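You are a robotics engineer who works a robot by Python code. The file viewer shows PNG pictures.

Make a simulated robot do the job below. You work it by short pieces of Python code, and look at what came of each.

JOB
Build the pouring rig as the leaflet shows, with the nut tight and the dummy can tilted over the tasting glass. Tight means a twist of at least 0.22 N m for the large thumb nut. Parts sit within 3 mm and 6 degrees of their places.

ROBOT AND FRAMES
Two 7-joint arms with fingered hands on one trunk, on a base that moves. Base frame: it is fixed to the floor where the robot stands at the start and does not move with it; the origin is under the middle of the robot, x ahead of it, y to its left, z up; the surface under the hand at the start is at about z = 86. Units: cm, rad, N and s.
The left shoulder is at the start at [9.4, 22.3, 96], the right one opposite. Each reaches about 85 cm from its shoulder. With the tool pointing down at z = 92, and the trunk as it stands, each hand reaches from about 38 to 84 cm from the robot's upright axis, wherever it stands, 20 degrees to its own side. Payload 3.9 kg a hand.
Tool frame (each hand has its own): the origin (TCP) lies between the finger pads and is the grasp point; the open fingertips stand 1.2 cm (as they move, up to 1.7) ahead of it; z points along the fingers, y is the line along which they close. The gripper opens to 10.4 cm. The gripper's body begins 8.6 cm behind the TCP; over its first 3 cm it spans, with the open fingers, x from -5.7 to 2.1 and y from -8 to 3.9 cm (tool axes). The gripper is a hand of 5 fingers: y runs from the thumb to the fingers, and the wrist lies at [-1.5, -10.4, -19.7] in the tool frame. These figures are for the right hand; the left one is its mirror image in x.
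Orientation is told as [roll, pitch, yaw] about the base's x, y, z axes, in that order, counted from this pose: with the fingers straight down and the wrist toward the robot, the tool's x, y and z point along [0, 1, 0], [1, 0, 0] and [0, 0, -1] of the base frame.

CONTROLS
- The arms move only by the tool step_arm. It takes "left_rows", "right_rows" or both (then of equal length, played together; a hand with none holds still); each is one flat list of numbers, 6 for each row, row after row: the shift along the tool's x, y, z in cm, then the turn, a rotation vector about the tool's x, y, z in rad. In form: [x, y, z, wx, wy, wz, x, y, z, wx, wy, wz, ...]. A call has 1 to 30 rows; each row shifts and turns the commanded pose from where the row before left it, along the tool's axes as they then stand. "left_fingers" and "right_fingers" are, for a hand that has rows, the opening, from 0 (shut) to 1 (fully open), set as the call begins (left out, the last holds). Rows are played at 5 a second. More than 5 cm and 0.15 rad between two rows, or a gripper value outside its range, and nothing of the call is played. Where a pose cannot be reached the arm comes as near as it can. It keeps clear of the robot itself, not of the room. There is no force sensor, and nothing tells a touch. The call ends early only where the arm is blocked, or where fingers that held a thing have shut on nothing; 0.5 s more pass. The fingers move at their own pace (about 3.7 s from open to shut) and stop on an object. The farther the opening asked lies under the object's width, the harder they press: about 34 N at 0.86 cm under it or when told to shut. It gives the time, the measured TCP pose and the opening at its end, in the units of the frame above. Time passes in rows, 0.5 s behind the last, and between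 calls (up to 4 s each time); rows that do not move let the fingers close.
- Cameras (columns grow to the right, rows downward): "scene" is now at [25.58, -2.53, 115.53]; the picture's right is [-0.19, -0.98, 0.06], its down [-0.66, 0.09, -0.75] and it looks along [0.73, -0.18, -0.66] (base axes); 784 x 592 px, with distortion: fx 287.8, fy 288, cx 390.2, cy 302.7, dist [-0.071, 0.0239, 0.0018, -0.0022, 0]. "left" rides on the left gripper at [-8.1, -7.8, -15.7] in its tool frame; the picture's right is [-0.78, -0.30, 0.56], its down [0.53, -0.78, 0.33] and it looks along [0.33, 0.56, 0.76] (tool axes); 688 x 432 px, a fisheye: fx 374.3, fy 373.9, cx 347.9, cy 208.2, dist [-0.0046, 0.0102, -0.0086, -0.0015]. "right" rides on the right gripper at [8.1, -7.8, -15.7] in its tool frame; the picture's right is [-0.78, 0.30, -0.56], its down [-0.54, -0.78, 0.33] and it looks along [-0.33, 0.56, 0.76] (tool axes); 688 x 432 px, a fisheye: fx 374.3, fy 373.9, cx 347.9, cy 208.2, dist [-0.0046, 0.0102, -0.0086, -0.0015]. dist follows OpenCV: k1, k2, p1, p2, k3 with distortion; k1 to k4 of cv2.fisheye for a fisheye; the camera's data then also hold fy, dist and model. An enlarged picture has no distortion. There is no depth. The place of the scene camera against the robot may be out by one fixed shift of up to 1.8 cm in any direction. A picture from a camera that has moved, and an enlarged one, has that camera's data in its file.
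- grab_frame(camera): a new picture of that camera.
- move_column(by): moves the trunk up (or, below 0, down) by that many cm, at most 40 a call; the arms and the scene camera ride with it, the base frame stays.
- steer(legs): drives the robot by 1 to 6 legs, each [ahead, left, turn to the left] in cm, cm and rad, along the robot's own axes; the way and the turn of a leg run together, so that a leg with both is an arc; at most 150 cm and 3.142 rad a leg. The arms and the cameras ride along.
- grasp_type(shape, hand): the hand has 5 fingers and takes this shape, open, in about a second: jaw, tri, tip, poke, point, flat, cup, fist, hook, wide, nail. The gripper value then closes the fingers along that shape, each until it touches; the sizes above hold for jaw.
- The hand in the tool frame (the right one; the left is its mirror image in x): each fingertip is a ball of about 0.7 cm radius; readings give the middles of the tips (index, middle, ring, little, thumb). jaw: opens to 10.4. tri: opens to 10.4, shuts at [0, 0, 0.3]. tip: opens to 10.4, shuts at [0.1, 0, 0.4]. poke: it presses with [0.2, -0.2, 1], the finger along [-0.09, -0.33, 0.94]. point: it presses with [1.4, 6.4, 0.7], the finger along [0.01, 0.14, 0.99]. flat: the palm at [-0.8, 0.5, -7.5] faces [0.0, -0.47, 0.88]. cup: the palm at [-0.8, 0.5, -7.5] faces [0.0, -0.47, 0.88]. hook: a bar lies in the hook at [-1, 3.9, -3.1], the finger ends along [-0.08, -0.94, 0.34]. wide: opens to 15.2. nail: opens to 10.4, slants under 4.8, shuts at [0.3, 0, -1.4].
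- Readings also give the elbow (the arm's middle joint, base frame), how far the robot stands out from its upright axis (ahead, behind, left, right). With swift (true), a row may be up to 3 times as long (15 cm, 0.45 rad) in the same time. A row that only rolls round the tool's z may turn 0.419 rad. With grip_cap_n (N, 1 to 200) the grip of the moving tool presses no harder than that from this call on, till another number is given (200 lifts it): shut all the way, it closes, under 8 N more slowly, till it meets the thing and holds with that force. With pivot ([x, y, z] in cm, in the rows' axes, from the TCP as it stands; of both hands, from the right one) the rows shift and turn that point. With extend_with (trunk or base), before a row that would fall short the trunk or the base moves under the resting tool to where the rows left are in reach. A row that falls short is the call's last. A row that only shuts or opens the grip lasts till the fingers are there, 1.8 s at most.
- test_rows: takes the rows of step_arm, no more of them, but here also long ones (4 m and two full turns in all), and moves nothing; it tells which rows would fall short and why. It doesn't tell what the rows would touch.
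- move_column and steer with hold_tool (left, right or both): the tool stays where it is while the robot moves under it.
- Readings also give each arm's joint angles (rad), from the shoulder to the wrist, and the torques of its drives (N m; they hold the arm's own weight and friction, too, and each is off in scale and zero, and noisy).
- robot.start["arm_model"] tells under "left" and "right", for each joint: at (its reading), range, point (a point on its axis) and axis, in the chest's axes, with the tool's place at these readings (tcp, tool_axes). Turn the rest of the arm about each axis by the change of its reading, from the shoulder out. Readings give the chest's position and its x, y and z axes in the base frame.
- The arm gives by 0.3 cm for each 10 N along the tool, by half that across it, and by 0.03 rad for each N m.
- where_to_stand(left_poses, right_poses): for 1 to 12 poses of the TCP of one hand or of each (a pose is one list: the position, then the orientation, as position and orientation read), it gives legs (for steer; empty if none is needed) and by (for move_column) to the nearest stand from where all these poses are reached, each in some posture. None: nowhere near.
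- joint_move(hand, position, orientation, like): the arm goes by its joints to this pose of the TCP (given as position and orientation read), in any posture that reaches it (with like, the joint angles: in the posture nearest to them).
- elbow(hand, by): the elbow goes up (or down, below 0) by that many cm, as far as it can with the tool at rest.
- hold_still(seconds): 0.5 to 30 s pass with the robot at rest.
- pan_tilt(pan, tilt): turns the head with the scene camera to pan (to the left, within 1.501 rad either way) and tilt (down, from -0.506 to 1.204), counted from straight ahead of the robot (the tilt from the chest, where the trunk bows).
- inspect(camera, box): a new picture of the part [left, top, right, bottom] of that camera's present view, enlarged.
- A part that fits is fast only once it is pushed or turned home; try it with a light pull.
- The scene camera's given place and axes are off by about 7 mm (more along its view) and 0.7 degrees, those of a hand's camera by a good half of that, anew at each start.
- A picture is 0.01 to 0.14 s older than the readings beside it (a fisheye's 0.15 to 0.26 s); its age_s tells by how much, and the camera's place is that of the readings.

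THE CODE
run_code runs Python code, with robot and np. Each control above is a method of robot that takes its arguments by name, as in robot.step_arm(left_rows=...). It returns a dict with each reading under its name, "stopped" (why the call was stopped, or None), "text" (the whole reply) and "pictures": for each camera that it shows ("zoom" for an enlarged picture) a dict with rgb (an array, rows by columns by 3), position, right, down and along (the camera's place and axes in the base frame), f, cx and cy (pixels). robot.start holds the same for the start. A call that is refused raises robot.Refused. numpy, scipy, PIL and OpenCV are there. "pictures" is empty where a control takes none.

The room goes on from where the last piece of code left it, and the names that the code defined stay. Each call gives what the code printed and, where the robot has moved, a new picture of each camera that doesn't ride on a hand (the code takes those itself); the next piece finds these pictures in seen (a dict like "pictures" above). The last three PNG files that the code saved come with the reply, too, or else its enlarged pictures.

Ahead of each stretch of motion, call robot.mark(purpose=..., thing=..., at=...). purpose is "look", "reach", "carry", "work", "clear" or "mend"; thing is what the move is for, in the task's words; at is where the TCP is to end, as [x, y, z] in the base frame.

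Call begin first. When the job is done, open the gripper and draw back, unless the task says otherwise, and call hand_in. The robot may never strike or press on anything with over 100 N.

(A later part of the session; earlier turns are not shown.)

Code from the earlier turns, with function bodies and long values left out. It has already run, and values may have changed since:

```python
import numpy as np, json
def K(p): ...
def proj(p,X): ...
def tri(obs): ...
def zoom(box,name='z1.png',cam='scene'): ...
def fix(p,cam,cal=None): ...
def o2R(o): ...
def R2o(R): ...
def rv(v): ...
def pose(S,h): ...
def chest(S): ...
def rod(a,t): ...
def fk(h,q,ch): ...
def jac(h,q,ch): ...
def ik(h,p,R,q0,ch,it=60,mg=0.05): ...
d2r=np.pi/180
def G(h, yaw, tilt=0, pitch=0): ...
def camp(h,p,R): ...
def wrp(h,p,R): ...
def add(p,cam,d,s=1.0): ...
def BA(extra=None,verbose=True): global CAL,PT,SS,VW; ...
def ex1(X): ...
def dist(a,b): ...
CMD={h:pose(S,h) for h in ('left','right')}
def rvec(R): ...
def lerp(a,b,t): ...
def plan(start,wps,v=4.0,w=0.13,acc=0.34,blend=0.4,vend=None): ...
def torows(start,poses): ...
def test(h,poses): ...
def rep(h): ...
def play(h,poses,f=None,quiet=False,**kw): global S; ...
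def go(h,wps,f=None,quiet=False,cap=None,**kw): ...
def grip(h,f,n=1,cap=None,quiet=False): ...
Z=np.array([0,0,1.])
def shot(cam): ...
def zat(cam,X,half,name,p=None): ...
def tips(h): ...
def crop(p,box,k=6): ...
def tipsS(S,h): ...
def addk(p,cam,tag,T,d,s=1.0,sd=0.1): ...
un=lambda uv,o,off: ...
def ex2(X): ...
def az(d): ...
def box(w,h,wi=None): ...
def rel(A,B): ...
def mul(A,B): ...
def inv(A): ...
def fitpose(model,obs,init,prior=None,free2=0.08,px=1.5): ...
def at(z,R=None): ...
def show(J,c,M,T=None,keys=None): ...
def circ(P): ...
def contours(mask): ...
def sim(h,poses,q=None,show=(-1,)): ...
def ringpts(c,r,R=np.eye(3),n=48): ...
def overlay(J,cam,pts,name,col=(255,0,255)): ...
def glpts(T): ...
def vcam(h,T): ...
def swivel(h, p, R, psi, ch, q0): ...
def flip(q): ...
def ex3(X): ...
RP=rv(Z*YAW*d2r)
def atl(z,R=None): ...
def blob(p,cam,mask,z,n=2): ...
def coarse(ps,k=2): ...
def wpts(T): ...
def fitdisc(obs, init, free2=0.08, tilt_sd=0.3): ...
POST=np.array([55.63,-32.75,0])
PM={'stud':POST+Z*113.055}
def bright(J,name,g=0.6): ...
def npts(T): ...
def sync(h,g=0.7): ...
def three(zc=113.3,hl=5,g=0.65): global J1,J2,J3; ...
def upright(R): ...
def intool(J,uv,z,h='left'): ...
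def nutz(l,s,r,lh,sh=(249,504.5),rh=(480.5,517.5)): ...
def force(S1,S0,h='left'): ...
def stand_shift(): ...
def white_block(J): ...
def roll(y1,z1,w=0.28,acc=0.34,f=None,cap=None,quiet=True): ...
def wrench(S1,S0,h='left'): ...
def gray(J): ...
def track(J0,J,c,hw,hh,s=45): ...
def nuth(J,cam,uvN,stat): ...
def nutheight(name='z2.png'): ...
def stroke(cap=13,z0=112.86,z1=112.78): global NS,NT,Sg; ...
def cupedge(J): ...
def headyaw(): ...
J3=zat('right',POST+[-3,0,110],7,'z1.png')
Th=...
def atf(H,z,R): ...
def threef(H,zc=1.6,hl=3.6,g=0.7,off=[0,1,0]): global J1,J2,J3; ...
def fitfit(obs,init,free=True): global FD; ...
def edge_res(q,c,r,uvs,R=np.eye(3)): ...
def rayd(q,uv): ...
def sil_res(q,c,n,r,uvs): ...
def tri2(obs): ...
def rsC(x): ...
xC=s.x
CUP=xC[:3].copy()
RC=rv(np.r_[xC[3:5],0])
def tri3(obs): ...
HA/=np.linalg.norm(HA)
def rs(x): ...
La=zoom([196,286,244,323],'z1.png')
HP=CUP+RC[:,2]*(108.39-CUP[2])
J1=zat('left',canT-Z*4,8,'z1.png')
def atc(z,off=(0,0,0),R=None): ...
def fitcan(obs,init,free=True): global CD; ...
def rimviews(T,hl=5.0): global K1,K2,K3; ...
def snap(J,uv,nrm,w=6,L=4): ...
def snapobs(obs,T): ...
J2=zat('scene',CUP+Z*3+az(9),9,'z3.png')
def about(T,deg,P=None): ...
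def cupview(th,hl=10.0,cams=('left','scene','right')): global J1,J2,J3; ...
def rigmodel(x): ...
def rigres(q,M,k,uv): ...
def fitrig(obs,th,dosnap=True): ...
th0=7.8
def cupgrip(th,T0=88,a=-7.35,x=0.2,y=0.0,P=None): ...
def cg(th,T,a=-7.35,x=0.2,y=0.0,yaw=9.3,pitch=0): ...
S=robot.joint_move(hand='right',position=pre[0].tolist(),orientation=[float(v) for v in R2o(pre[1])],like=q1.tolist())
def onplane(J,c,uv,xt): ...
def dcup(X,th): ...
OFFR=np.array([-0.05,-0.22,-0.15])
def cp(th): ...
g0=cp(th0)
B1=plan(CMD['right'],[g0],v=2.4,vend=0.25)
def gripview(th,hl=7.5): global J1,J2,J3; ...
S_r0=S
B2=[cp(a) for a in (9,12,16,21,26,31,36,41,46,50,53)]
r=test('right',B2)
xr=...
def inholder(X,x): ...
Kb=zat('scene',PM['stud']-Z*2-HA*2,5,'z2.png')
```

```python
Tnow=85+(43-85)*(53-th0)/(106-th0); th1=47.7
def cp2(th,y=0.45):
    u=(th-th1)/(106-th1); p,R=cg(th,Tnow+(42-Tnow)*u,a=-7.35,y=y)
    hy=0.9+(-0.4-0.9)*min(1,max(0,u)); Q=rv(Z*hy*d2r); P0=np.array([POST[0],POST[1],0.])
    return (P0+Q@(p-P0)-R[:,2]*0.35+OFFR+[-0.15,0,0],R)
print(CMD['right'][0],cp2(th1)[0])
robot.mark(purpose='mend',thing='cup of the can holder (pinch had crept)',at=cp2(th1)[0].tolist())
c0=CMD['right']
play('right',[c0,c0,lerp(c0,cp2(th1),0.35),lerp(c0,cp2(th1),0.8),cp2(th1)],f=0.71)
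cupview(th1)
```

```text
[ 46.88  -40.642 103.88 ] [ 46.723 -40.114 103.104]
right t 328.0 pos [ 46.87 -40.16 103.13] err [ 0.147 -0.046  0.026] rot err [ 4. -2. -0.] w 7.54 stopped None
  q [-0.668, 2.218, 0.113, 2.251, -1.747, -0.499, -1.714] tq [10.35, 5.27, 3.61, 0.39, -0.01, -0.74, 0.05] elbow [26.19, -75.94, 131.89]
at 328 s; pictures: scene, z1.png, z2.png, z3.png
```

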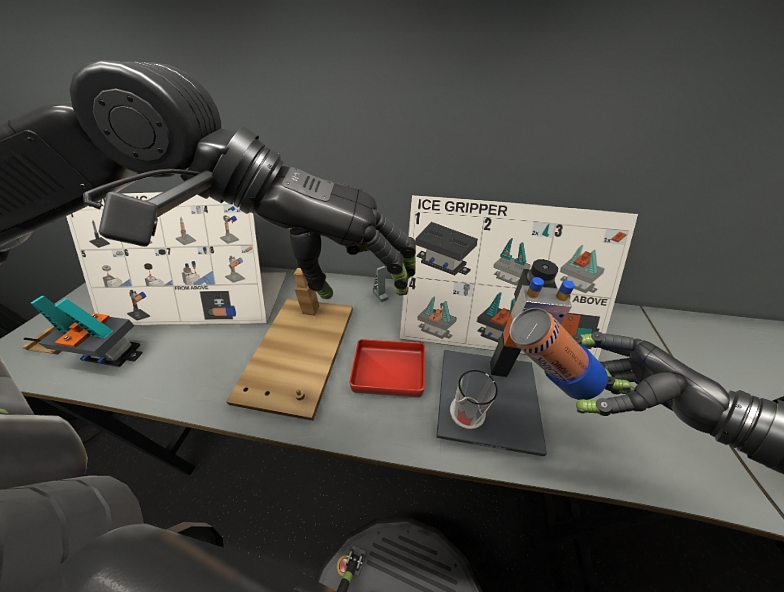

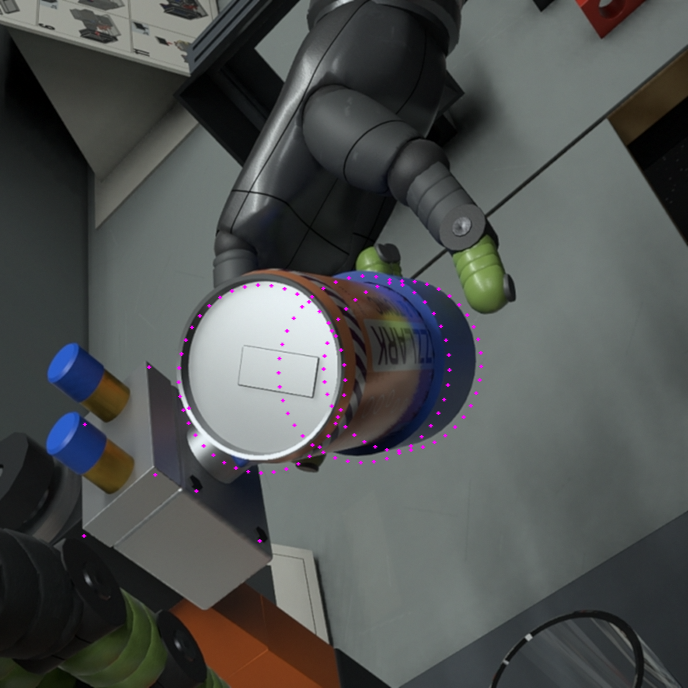

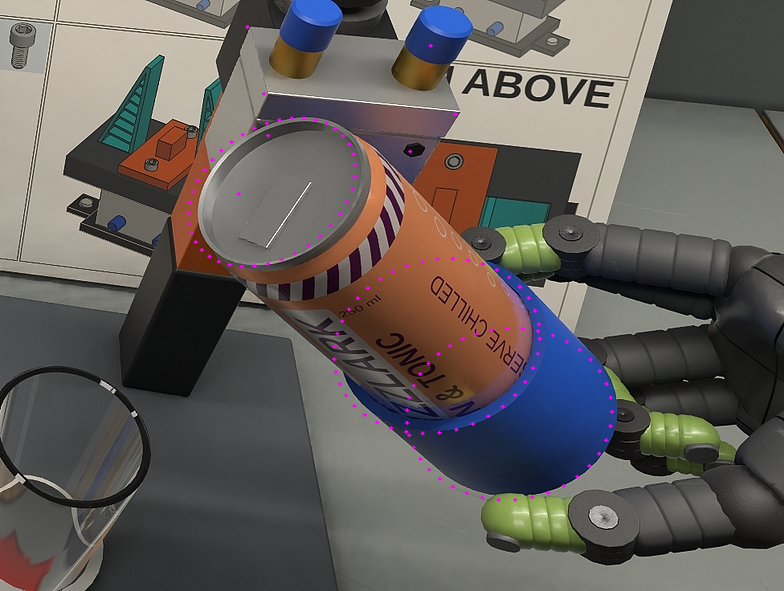

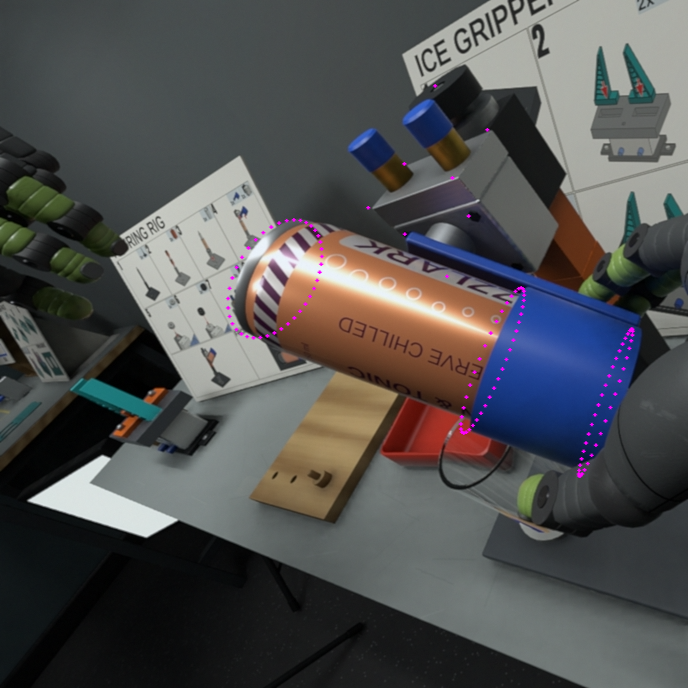

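```python
grip('right',0.0,n=1,cap=15)
robot.mark(purpose='work',thing='can holder (tilt the dummy can over the tasting glass)',at=cp2(106)[0].tolist())
B3=[cp2(a) for a in (49,52,56,61,66,71,76,81,86,91,95,98,100)]
r=test('right',B3+[cp2(a) for a in (104,108,112)]); assert r['text'].startswith('every row is in reach')
play('right',B3); print(S['right_fingertips'])
cupview(97)
```

```text
right t 329.7 pos [ 46.86 -40.16 103.13] err [ 0.137 -0.046  0.026] rot err [ 1. -1. -2.] w 5.99 stopped None
  q [-0.668, 2.218, 0.113, 2.253, -1.744, -0.497, -1.717] tq [10.76, 5.27, 3.68, 0.02, 0.02, -0.85, 0.1] elbow [26.19, -75.94, 131.89]
16 rows: every row is in reach
right fingertips at the last pose, as now bent (base frame): [[50.6, -40.1, 111.1], [50.9, -41.4, 110.0], [47.1, -47.4, 113.9], [47.2, -48.6, 113.6], [43.4, -42.0, 110.6]]
right t 332.8 pos [ 47.09 -42.23 109.26] err [ 0.146 -0.217 -0.062] rot err [-3. -2. -1.] w 5.76 stopped None
  q [-0.201, 2.447, 0.003, 2.316, -2.108, -0.257, -1.203] tq [9.96, 5.87, 3.51, -1.63, 0.18, -1.06, 0.36] elbow [19.35, -70.51, 142.14]
[[0.96, 3.95, 0.38], [-0.91, 3.95, 0.33], [-2.48, -0.47, -6.64], [-3.68, -0.59, -6.95], [-0.08, -3.46, 0.3]]
at 333 s; pictures: scene, z1.png, z2.png, z3.png
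```

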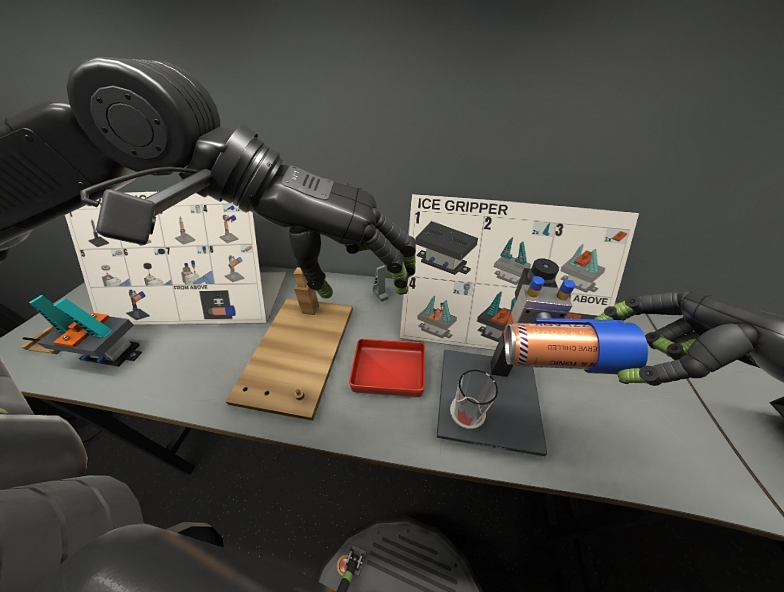

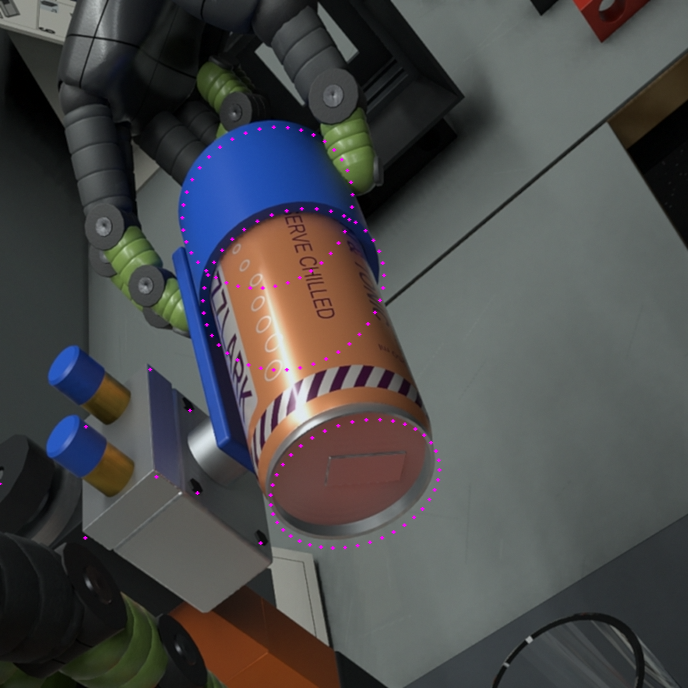

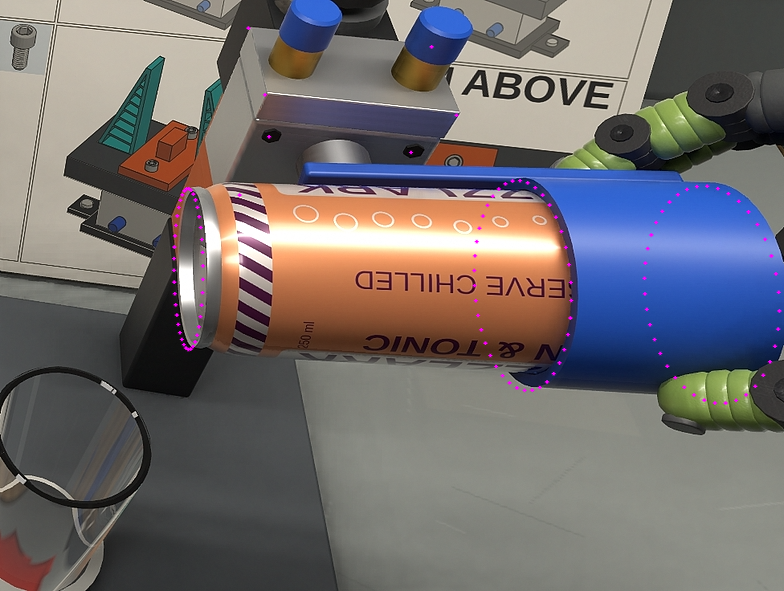

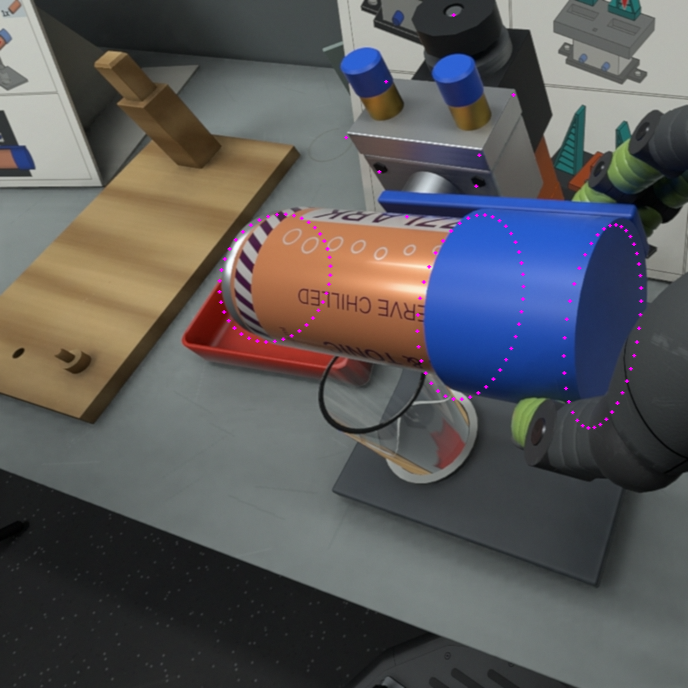

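```python
xr=fitrig([(J2,'scene',dict(ro=[(525,385),(510,372)],bo=[(735,186),(765,212),(780,250)],top=[(177,260),(180,205),(183,325)],sil=[(250,183),(380,183),(480,185),(300,359),(400,364),(490,369)]),dict(PhFR=(459,112),PhFL=(267,92),PhBL=(250,27),PnTR=(413,151),PnTL=(272,135))),
 (J1,'left',dict(bo=[(179,205),(192,165),(225,133),(270,120),(310,126)],top=[(277,510),(305,533),(340,540),(390,527),(425,492),(436,455)],sil=[(390,312),(408,358),(422,398)],ro=[(381,268)]),dict(PhFL=(154,471),PhFR=(148,364),PhBL=(83,532),PnTL=(196,485),PnBL=(262,538),PnTR=(187,404))),
 (J3,'right',dict(bo=[(647,262),(641,225),(577,330),(590,265),(577,385)],sil=[(300,345),(360,358),(410,369),(330,209)],ro=[(427,370),(440,389)]),dict(PhFL=(350,131),PhFR=(483,149),PhBR=(514,89),PnTR=(479,182),PnTL=(381,168)))],97)
print([inholder(t+[0.1,0.15,0.15],xr) for t in tips('right')[[0,1,4]]])
print('thumb',inholder(tri2([(J1,'left',(358,174)),(J2,'scene',(686,398))])[0],xr))
```

```text
holder 97.4  head yaw 0.82  can extra -1.06  can out 0.06 sd [0.25 0.16 0.33 0.04] rms 1.52 max 6.5 offs [-0.01  0.02  0.1  -0.06 -0.05  0.14  0.1  -0.07  0.17]
[array([ 4.06, -0.55, -6.9 ]), array([ 4.05,  0.89, -8.1 ]), array([-3.36,  0.24, -7.49])]
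thumb [-3.44  0.3  -7.27]
at 333 s; pictures: none, as the robot has not moved
```

```python
def cp3(th,hy):
    u=(th-th1)/(106-th1); p,R=cg(th,Tnow+(42-Tnow)*u,a=-7.35,y=0.45)
    Q=rv(Z*hy*d2r); P0=np.array([POST[0],POST[1],0.])
    return (P0+Q@(p-P0)-R[:,2]*0.35+OFFR+[-0.15,0,0],R)
S_r1=S
play('right',[cp3(a,h) for a,h in ((101.5,-0.6),(104,-1.1),(106.5,-1.6),(108.2,-2.0),(109.2,-2.2))]); print(wrench(S,S_r1,'right'),S['right_fingertips'])
def cupview2(x,hl=10.5):
    global J1,J2,J3
    out=[]; M,st_=rigmodel(x)
    for c,nm in zip(('left','scene','right'),('z1.png','z2.png','z3.png')):
        J=zat(c,HP+[1.0,-2.3,0],hl,nm); out.append(J)
        overlay(J,c,[ringpts(M[k][0][0],M[k][1],M[k][0][1],24) for k in ('ro','bo','top')],nm)
    J1,J2,J3=out
cupview2([105,0,0,0])
```

```text
right t 334.2 pos [ 46.77 -41.59 110.67] err [ 0.145 -0.113  0.174] rot err [-8. -3. -6.] w 5.77 stopped None
  q [-0.154, 2.499, 0.04, 2.33, -2.239, -0.206, -1.025] tq [8.72, 4.63, 4.04, -1.65, 0.28, -1.06, 0.35] elbow [18.45, -69.02, 144.0]
(array([ 3.24,  3.91, -2.76,  0.04, -0.  ,  0.08]), np.float64(0.13)) [[0.96, 3.95, 0.38], [-0.99, 3.97, 0.4], [-2.48, -0.47, -6.64], [-3.68, -0.59, -6.95], [0.0, -3.51, 0.28]]
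at 334 s; pictures: scene, z1.png, z2.png, z3.png
```

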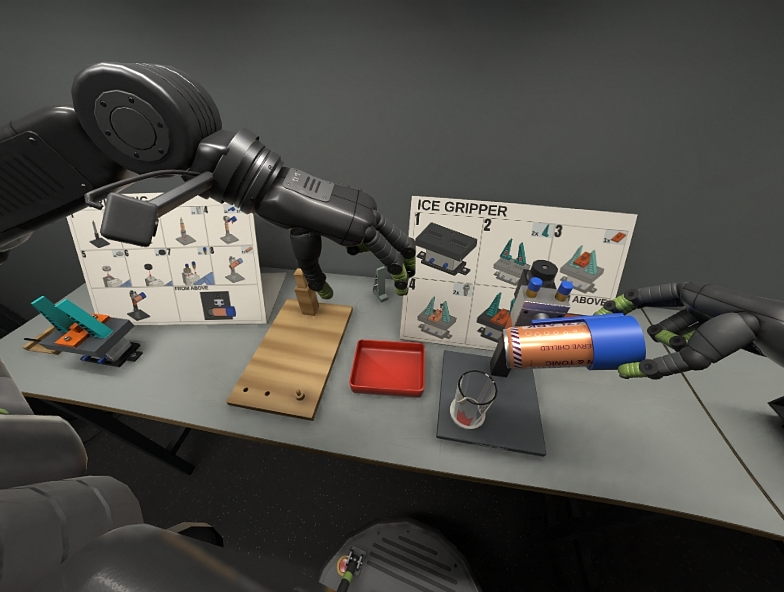

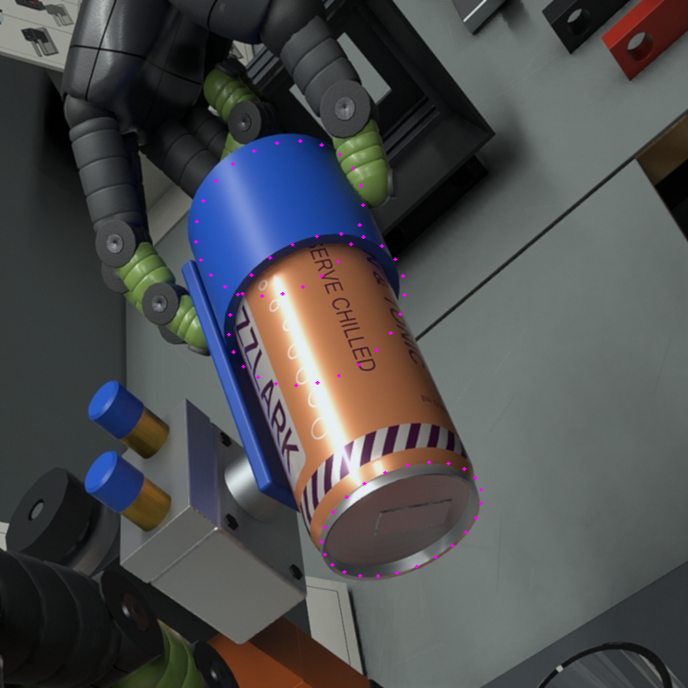

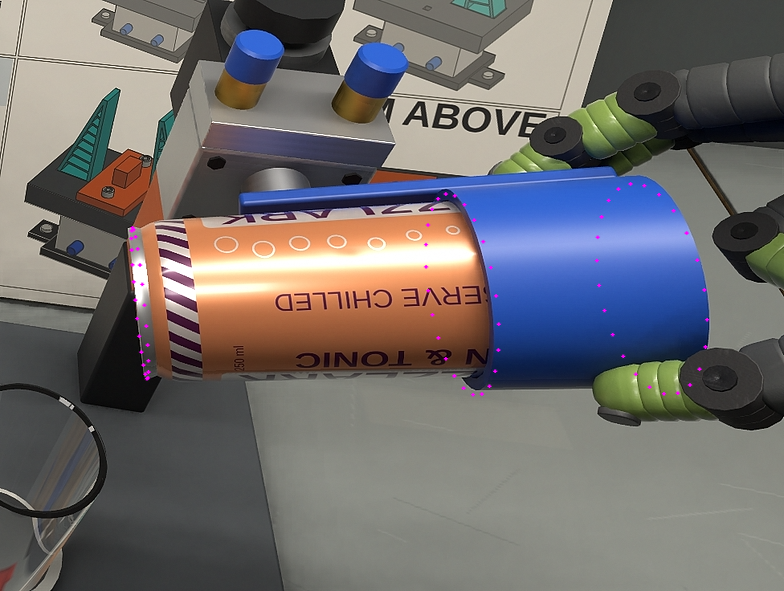

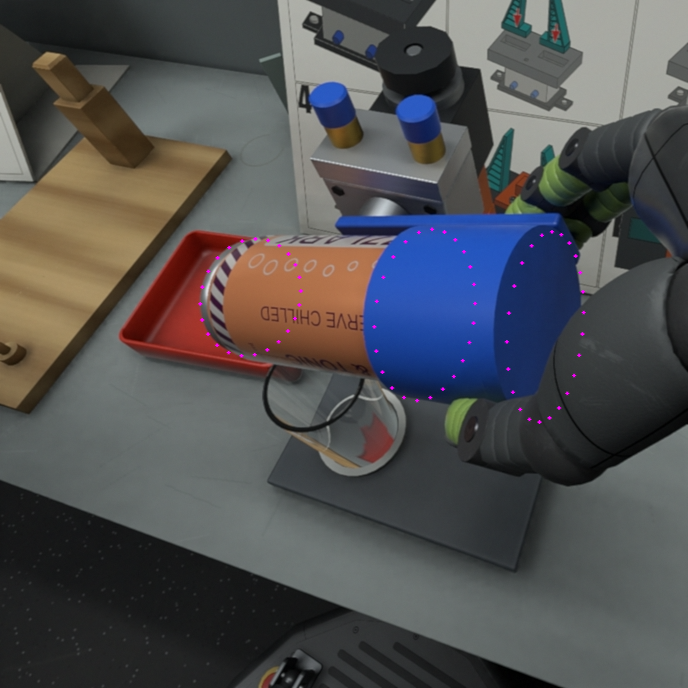

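```python
xr=fitrig([(J2,'scene',dict(ro=[(478,389),(464,379)],bo=[(650,179),(678,208),(698,255),(709,310),(708,345)],top=[(129,235),(135,300),(143,365)],sil=[(200,216),(300,210),(420,203),(220,379),(330,377),(440,376)]),dict(PhFR=(394,142),PhFL=(212,122),PhBL=(196,60),PnTL=(217,163))),
 (J1,'left',dict(bo=[(188,215),(200,180),(232,149),(280,134),(320,140)],top=[(327,562),(355,578),(395,577),(440,558),(470,525),(479,492)],sil=[(410,325),(435,382),(455,428)],ro=[(399,285)]),dict(PhFL=(190,502),PhFR=(186,399),PhBL=(121,559),PnTL=(230,521),PnBL=(296,572),PnTR=(223,440),stud=(36,511))),
 (J3,'right',dict(bo=[(495,330),(503,275),(525,236),(550,226),(500,380)],sil=[(270,364),(320,370),(360,375),(280,236)],ro=[(380,385),(395,395)]),dict(PhFL=(311,159),PhFR=(440,180),PhBR=(467,126),PnTL=(338,191),stud=(413,50)))],107)
import cv2
print({k:np.round(RP.T@(np.array(v)-np.array(POST)),2).tolist() for k,v in PT.items()})
# leaflet: rectify the top view with the stand's plate corners
src=np.float32([(79,107),(522,99),(591,520),(160,528)])
dst=np.float32([(0,0),(18,0),(18,18),(0,18)])*45+[20,20]
Hh=cv2.getPerspectiveTransform(src,np.float32(dst)); im=cv2.warpPerspective(La['rgb'],Hh,(1000,860),flags=cv2.INTER_CUBIC)
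from PIL import Image; Image.fromarray(im).save('z1.png')
```

```text
holder 107.7  head yaw -0.26  can extra -0.88  can out 0.06 sd [0.23 0.14 0.33 0.03] rms 0.99 max 3.9 offs [-0.03  0.03  0.11  0.03  0.08  0.07 -0.03  0.02  0.05]
{'bBL': [10.69, 44.96, 100.54], 'bBR': [10.78, 41.0, 100.55], 'bbBR': [10.96, 41.06, 95.57], 'boardBL': [11.58, 50.46, 87.42], 'boardBR': [11.93, 33.51, 87.44], 'boardFR': [-15.96, 32.96, 87.42], 'fit1': [-13.26, 47.48, 89.77], 'fit2': [-13.14, 42.98, 89.76], 'glTop': [-4.69, -25.43, 95.16], 'hBL': [6.63, 45.8, 100.66], 'hBR': [6.73, 39.99, 100.66], 'hFL': [3.38, 45.69, 100.63], 'hFR': [3.53, 39.96, 100.61], 'hbFL': [3.57, 45.65, 95.2], 'holeL': [4.91, 44.76, 100.64], 'holeR': [4.99, 40.96, 100.65], 'nBL': [3.37, 45.06, 95.88], 'nTL': [3.34, 45.02, 98.86], 'nTR': [3.44, 40.64, 98.87], 'nut': [-12.26, 60.55, 87.72], 'pcBL': [0.97, 0.99, 110.55], 'pcFL': [-0.98, 0.98, 110.55], 'pcFR': [-0.97, -0.99, 110.55], 'peg': [-12.53, 36.48, 89.64], 'plBL': [2.91, 10.94, 87.37], 'plBR': [2.86, -6.91, 87.39], 'plFL': [-14.89, 10.97, 87.4], 'plFR': [-14.91, -6.89, 87.39], 'ptBL': [0.8, 0.79, 110.83], 'ptBR': [0.79, -0.81, 110.84], 'ptFL': [-0.77, 0.79, 110.84], 'ptFR': [-0.78, -0.79, 110.84], 'qBL': [9.79, 44.04, 100.53], 'qBR': [9.83, 41.91, 100.54], 'qFL': [7.67, 43.98, 100.52], 'qFR': [7.7, 41.85, 100.51], 'ring': [-10.03, 6.1, 87.94], 's1C': [9.44, -28.61, 85.97], 's1D': [11.33, -26.33, 85.98], 's1a': [13.57, -28.15, 90.44], 's1b': [11.69, -30.48, 90.44], 's1c': [9.44, -28.6, 90.43], 's1d': [11.34, -26.31, 90.42], 's2C': [0.76, -32.67, 86.07], 's2D': [3.61, -31.92, 86.0], 's2a': [4.44, -34.79, 90.42], 's2b': [1.58, -35.56, 90.44], 's2c': [0.75, -32.67, 90.56], 's2d': [3.6, -31.92, 90.44], 'slFL': [-1.37, 1.44, 87.41], 'slFR': [-1.44, -1.55, 87.4], 'stud':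 [-0.0, 0.0, 113.05], 'tFL': [-1.51, 1.52, 105.89], 'tFR': [-1.5, -1.45, 105.89], 'washer': [-10.27, 37.62, 88.05], 'zt_HL_0': [12.91, 34.6, 134.21], 'zt_HL_1': [13.22, 36.29, 134.13], 'zt_HL_2': [13.67, 37.95, 134.42], 'zt_H_0': [15.52, -29.4, 94.03], 'zt_H_1': [14.59, -30.61, 93.14], 'zt_H_4': [9.69, -25.6, 93.64], 'zt_M_0': [4.19, 37.8, 106.76], 'zt_M_1': [5.99, 37.67, 107.15], 'zt_O_0': [-9.06, 33.24, 91.11], 'zt_O_1': [-7.6, 33.99, 91.2], 'zt_P2_0': [12.73, 35.21, 114.2], 'zt_P2_1': [13.15, 36.87, 114.14], 'zt_P2_2': [13.58, 38.55, 114.54], 'zt_P2_3': [13.48, 40.12, 116.39], 'zt_P2_4': [1.35, 37.59, 114.29], 'zt_P3_0': [-12.27, 1.73, 115.5], 'zt_P3_1': [-12.52, 0.06, 115.4], 'zt_P3_2': [-12.77, -1.65, 115.78], 'zt_P3_4': [-23.88, 2.96, 115.61]}
at 334 s; pictures: z1.png
```

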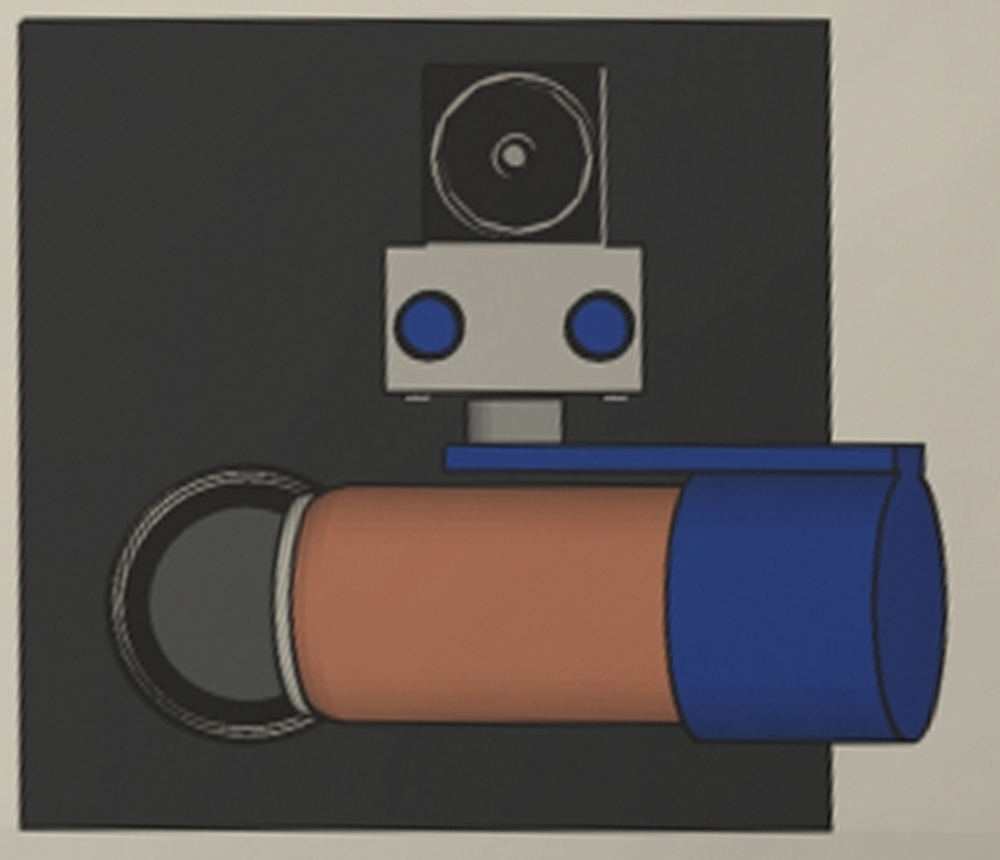

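```python
robot.mark(purpose='work',thing='can holder (set to the leaflet angle)',at=cp3(106.2,-2.7)[0].tolist())
play('right',[cp3(a,h) for a,h in ((108.4,-2.35),(107.2,-2.55),(106.2,-2.7))]); print(S['right_fingertips'])
cupview2([104.5,-0.8,0,0])
```

```text
right t 335.2 pos [ 46.62 -41.55 110.26] err [ 0.057 -0.051  0.142] rot err [-4. -1. -0.] w 5.69 stopped None
  q [-0.164, 2.463, 0.044, 2.335, -2.238, -0.199, -1.038] tq [7.45, 5.48, 3.78, -0.94, 0.08, -0.69, 0.11] elbow [18.68, -70.29, 142.97]
[[0.96, 3.95, 0.38], [-0.99, 3.97, 0.4], [-2.48, -0.47, -6.64], [-3.68, -0.59, -6.95], [0.04, -3.43, 0.32]]
at 335 s; pictures: scene, z1.png, z2.png, z3.png
```

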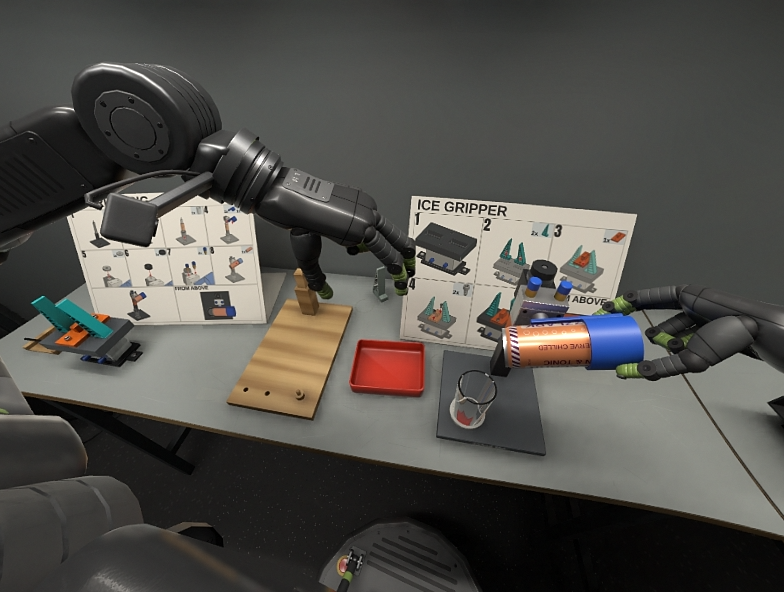

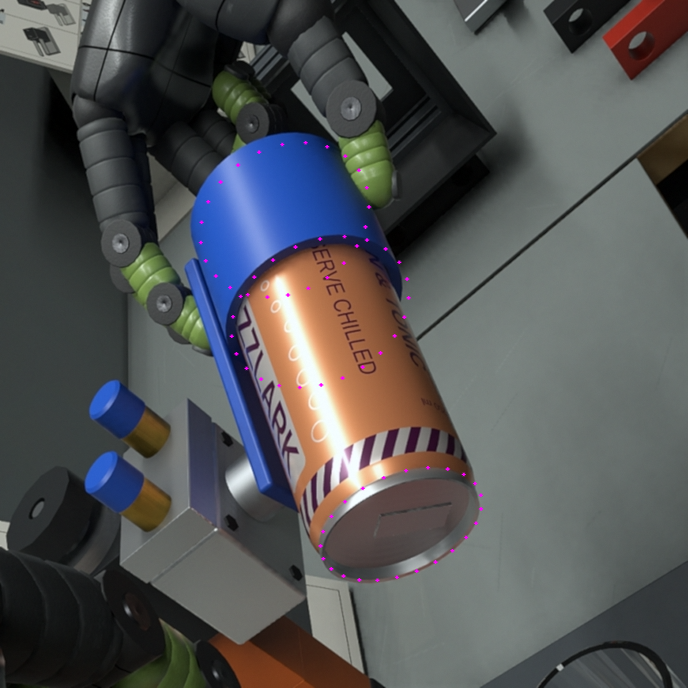

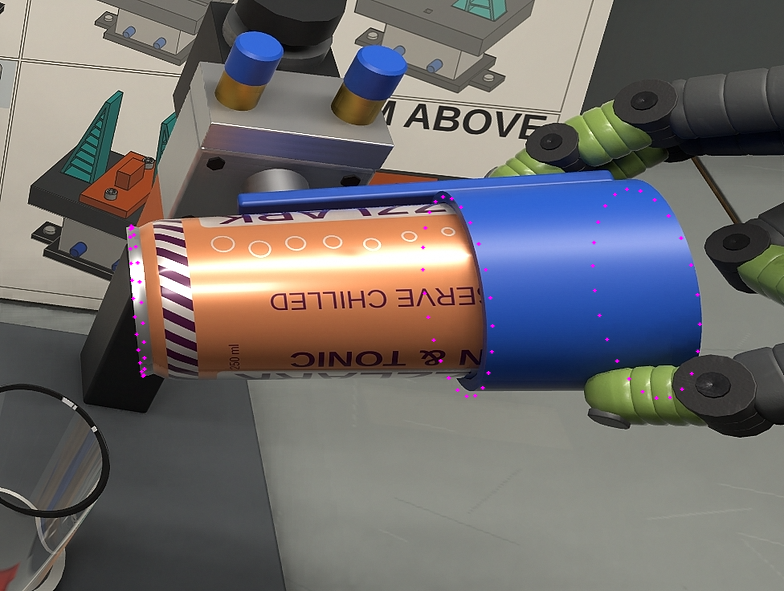

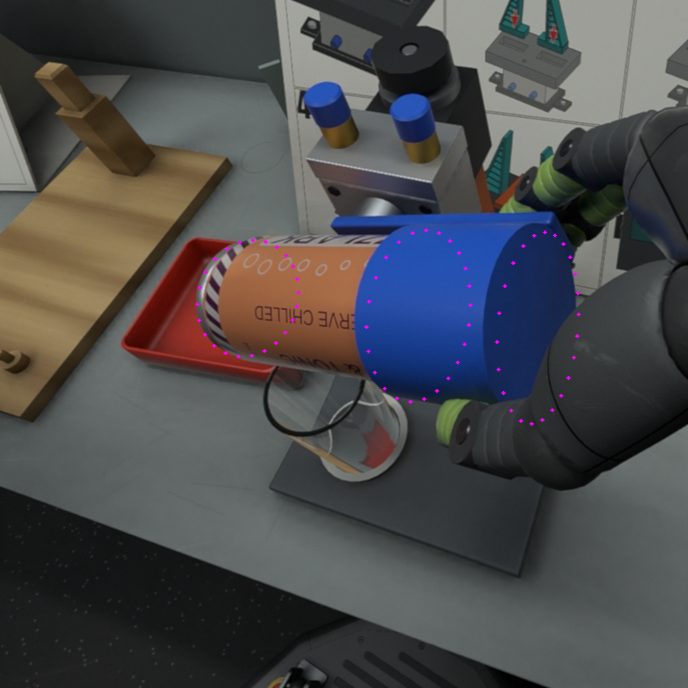

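```python
xr=fitrig([(J2,'scene',dict(ro=[(471,391),(457,381)],bo=[(646,182),(673,211),(692,258),(702,312),(701,347)],top=[(127,234),(133,299),(141,363)],sil=[(200,217),(300,210),(420,204),(220,378),(330,377),(440,377)]),dict(PhFR=(392,145),PhFL=(211,123),PhBL=(197,62),PnTL=(216,164))),
 (J1,'left',dict(bo=[(191,213),(204,178),(236,147),(285,132),(325,139)],top=[(326,565),(354,581),(394,580),(439,562),(470,529),(479,496)],sil=[(413,329),(437,386),(456,431)],ro=[(402,288)]),dict(PhFL=(190,503),PhFR=(187,399),PhBL=(121,559),PnTL=(230,522),PnBL=(296,573),PnTR=(226,440),stud=(36,510))),
 (J3,'right',dict(bo=[(483,330),(492,272),(515,233),(542,222),(488,380)],sil=[(265,365),(315,372),(355,378),(275,237)],ro=[(372,387),(388,397)]),dict(PhFL=(307,159),PhFR=(433,180),PhBR=(462,126),PnTL=(333,190),stud=(409,48)))],107)
M,_=rigmodel(xr); n=M['top'][0][1][:,2]; print('can axis',n,np.degrees(np.arccos(n[2])))
```

```text
holder 107.5  head yaw -1.07  can extra -0.89  can out 0.06 sd [0.23 0.14 0.33 0.03] rms 1.06 max 4.1 offs [-0.04  0.03  0.11  0.01  0.03  0.11 -0.06 -0.02  0.17]
can axis [-0.146  0.944 -0.295] 107.18039483085056
at 335 s; pictures: none, as the robot has not moved
```

```python
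play('right',[cp3(a,h) for a,h in ((105.2,-2.5),(104,-2.2),(103.0,-2.0))]); print(S['right_fingertips'])
cupview2([105.3,-0.8,0,0])
```

```text
right t 336.0 pos [ 46.58 -41.69 109.94] err [-0.095  0.002  0.231] rot err [-1.  2. -3.] w 5.64 stopped None
  q [-0.187, 2.426, 0.042, 2.33, -2.241, -0.199, -1.054] tq [6.92, 6.03, 3.1, -1.61, -0.06, -0.15, -0.09] elbow [18.64, -70.9, 142.0]
[[0.96, 3.95, 0.38], [-0.96, 3.7, 0.38], [-2.48, -0.47, -6.64], [-3.68, -0.59, -6.95], [0.27, -3.41, 0.3]]
at 336 s; pictures: scene, z1.png, z2.png, z3.png
```

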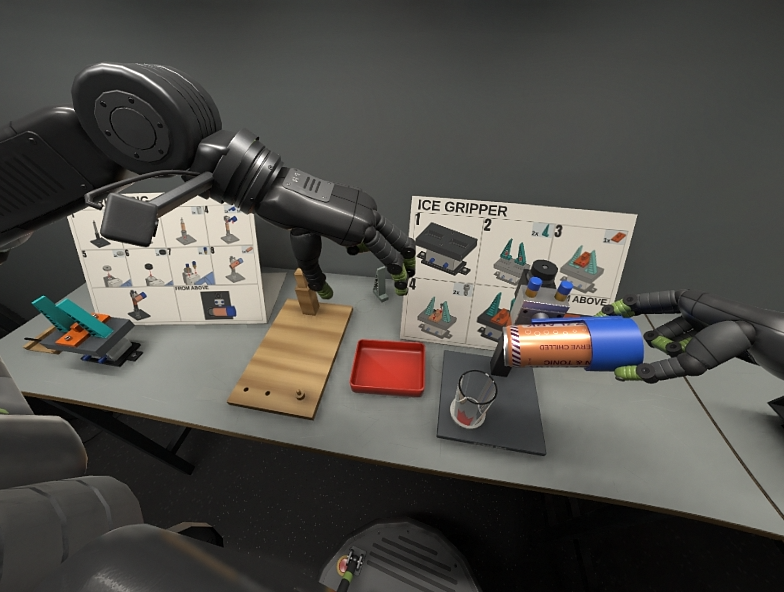

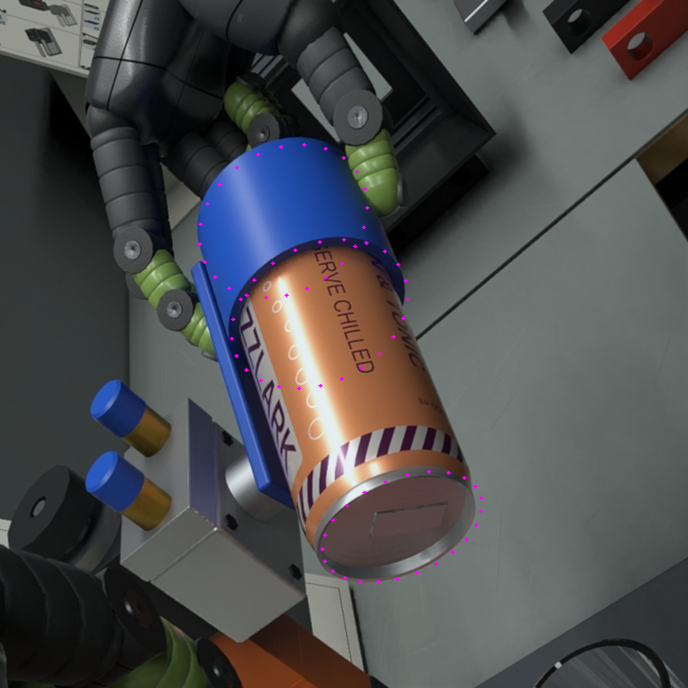

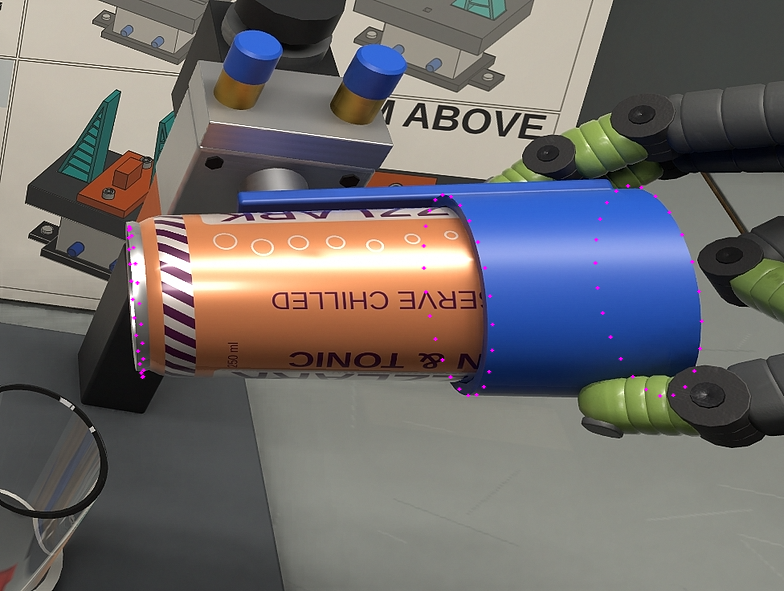

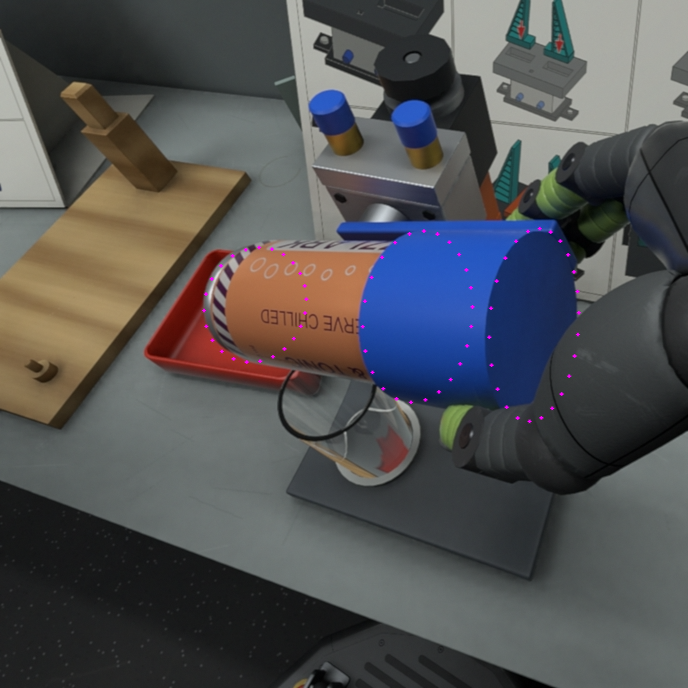

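```python
xr=fitrig([(J2,'scene',dict(ro=[(467,395),(452,385)],bo=[(646,192),(673,219),(692,265),(700,318),(698,352)],top=[(126,229),(129,294),(136,358)],sil=[(200,214),(300,211),(420,207),(220,376),(330,378),(440,380)]),dict(PhFR=(392,144),PhFL=(210,122),PhBL=(195,61),PnTL=(215,163))),
 (J1,'left',dict(bo=[(197,219),(210,183),(242,152),(291,137),(331,144)],top=[(321,563),(349,579),(389,579),(434,560),(465,527),(474,494)],sil=[(414,332),(436,386),(453,430)],ro=[(405,292)]),dict(PhFL=(191,503),PhFR=(188,398),PhBL=(122,559),PnTL=(230,521),PnBL=(295,572),PnTR=(226,439),stud=(38,508))),
 (J3,'right',dict(bo=[(485,335),(495,278),(519,240),(546,229),(490,385)],sil=[(270,367),(320,375),(360,380),(280,241)],ro=[(376,388),(391,399)]),dict(PhFL=(312,166),PhFR=(439,186),PhBR=(466,131),PnTL=(340,197),stud=(411,57)))],105)
M,_=rigmodel(xr); n=M['top'][0][1][:,2]; print('can axis',n,np.degrees(np.arccos(n[2])))
pc,Rc=CMD['right']; yv=np.cross(Z,HA); Rpark=(pc-yv*15+Z*1.0+HA*1.0,G('right',9.3,58))
W1=plan((pc+HA*0.2+Z*0.15,Rc),[(pc-yv*6+HA*0.3+Z*0.6,Rc),Rpark],v=3.5,acc=0.25); r=test('right',W1); o=sim('right',W1,show=range(len(W1)))
```

```text
holder 105.7  head yaw -1.38  can extra -1.30  can out 0.02 sd [0.25 0.15 0.34 0.03] rms 0.99 max 3.9 offs [-0.04  0.01  0.08 -0.02 -0.04  0.18  0.03 -0.07  0.01]
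can axis [-0.142  0.956 -0.257] 104.90101257799795
8 rows: every row is in reach
right fingertips at the last pose, as now bent (base frame): [[53.9, -54.9, 111.3], [53.7, -55.9, 109.7], [50.7, -63.2, 112.1], [50.8, -64.2, 111.3], [46.7, -56.5, 110.7]]
0 q [-0.19  2.44  0.01  2.3  -2.26 -0.24 -1.06] err 0.0 elbow [ 19. -71. 142.] wrist [ 39. -58. 123.]
1 q [-0.17  2.45 -0.05  2.28 -2.28 -0.3  -1.05] err 0.0 elbow [ 18. -70. 143.] wrist [ 39. -60. 123.]
2 q [-0.15  2.47 -0.13  2.23 -2.32 -0.39 -1.04] err 0.0 elbow [ 18. -70. 143.] wrist [ 40. -62. 124.]
3 q [-0.15  2.45 -0.22  2.15 -2.37 -0.52 -1.02] err 0.0 elbow [ 18. -71. 143.] wrist [ 40. -66. 123.]
4 q [-0.18  2.4  -0.28  2.05 -2.4  -0.66 -1.  ] err 0.0 elbow [ 18. -72. 141.] wrist [ 41. -70. 122.]
5 q [-0.21  2.36 -0.31  1.97 -2.42 -0.76 -0.98] err 0.0 elbow [ 19. -73. 140.] wrist [ 42. -72. 121.]
6 q [-0.23  2.33 -0.33  1.91 -2.44 -0.83 -0.96] err 0.0 elbow [ 19. -74. 139.] wrist [ 42. -74. 120.]
7 q [-0.24  2.32 -0.33  1.88 -2.44 -0.86 -0.95] err 0.0 elbow [ 19. -74. 139.] wrist [ 43. -75. 120.]
at 336 s; pictures: scene
```

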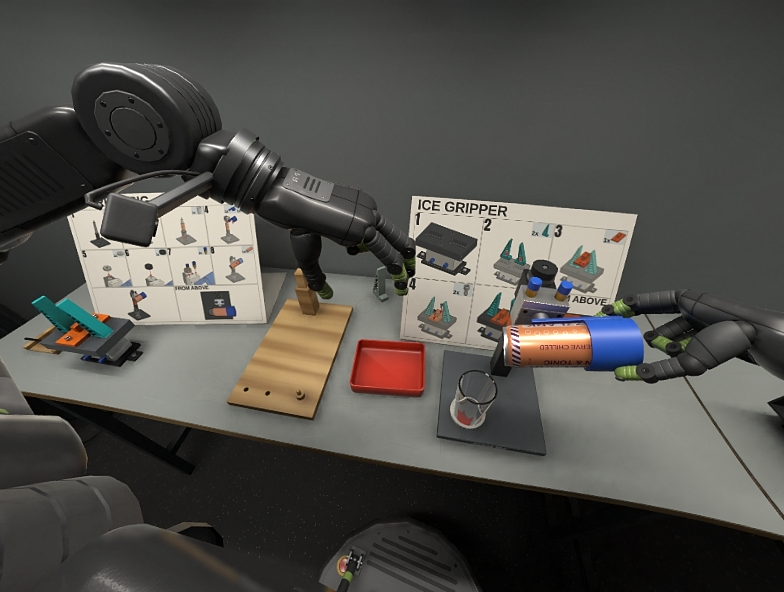

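```python
robot.mark(purpose='clear',thing='cup of the can holder',at=Rpark[0].tolist())
play('right',[(pc+HA*0.2+Z*0.15,Rc)]*4,f=0.85)
play('right',W1,f=0.9)
J1=zat('left',HP+[1.5,0,-2],12,'z1.png'); J2=zat('scene',HP+[1.5,0,-5],14,'z2.png'); J3=zat('right',HP+[3,0,-3],13,'z3.png')
M,st_=rigmodel([105.5,-1.1,-1,0])
for J,c,nm in ((J1,'left','z1.png'),(J2,'scene','z2.png'),(J3,'right','z3.png')):
    overlay(J,c,[ringpts(M[k][0][0],M[k][1],M[k][0][1],24) for k in ('bo','top')]+[ringpts(np.array([44.85,-28.33,96.45]),3.0,np.eye(3),24),np.array([PT[k] for k in ('plBL','plBR','plFL','plFR','stud')])],nm)
```

```text
right t 337.3 pos [ 46.86 -41.61 109.9 ] err [-0.012  0.049  0.042] rot err [-3. -1. -2.] w 9.32 stopped None
  q [-0.194, 2.431, 0.049, 2.325, -2.239, -0.199, -1.054] tq [8.16, 5.44, 2.85, -1.85, 0.03, -0.31, 0.09] elbow [19.19, -70.8, 142.19]
right t 339.4 pos [ 50.07 -56.42 110.64] err [-0.033 -0.091 -0.065] rot err [-2. -4. -1.] w 9.61 stopped None
  q [-0.222, 2.316, -0.339, 1.89, -2.449, -0.855, -0.951] tq [9.42, 9.19, 3.45, -1.83, 0.35, -0.39, 0.13] elbow [18.98, -74.25, 138.5]
at 339 s; pictures: scene, z1.png, z2.png, z3.png
```

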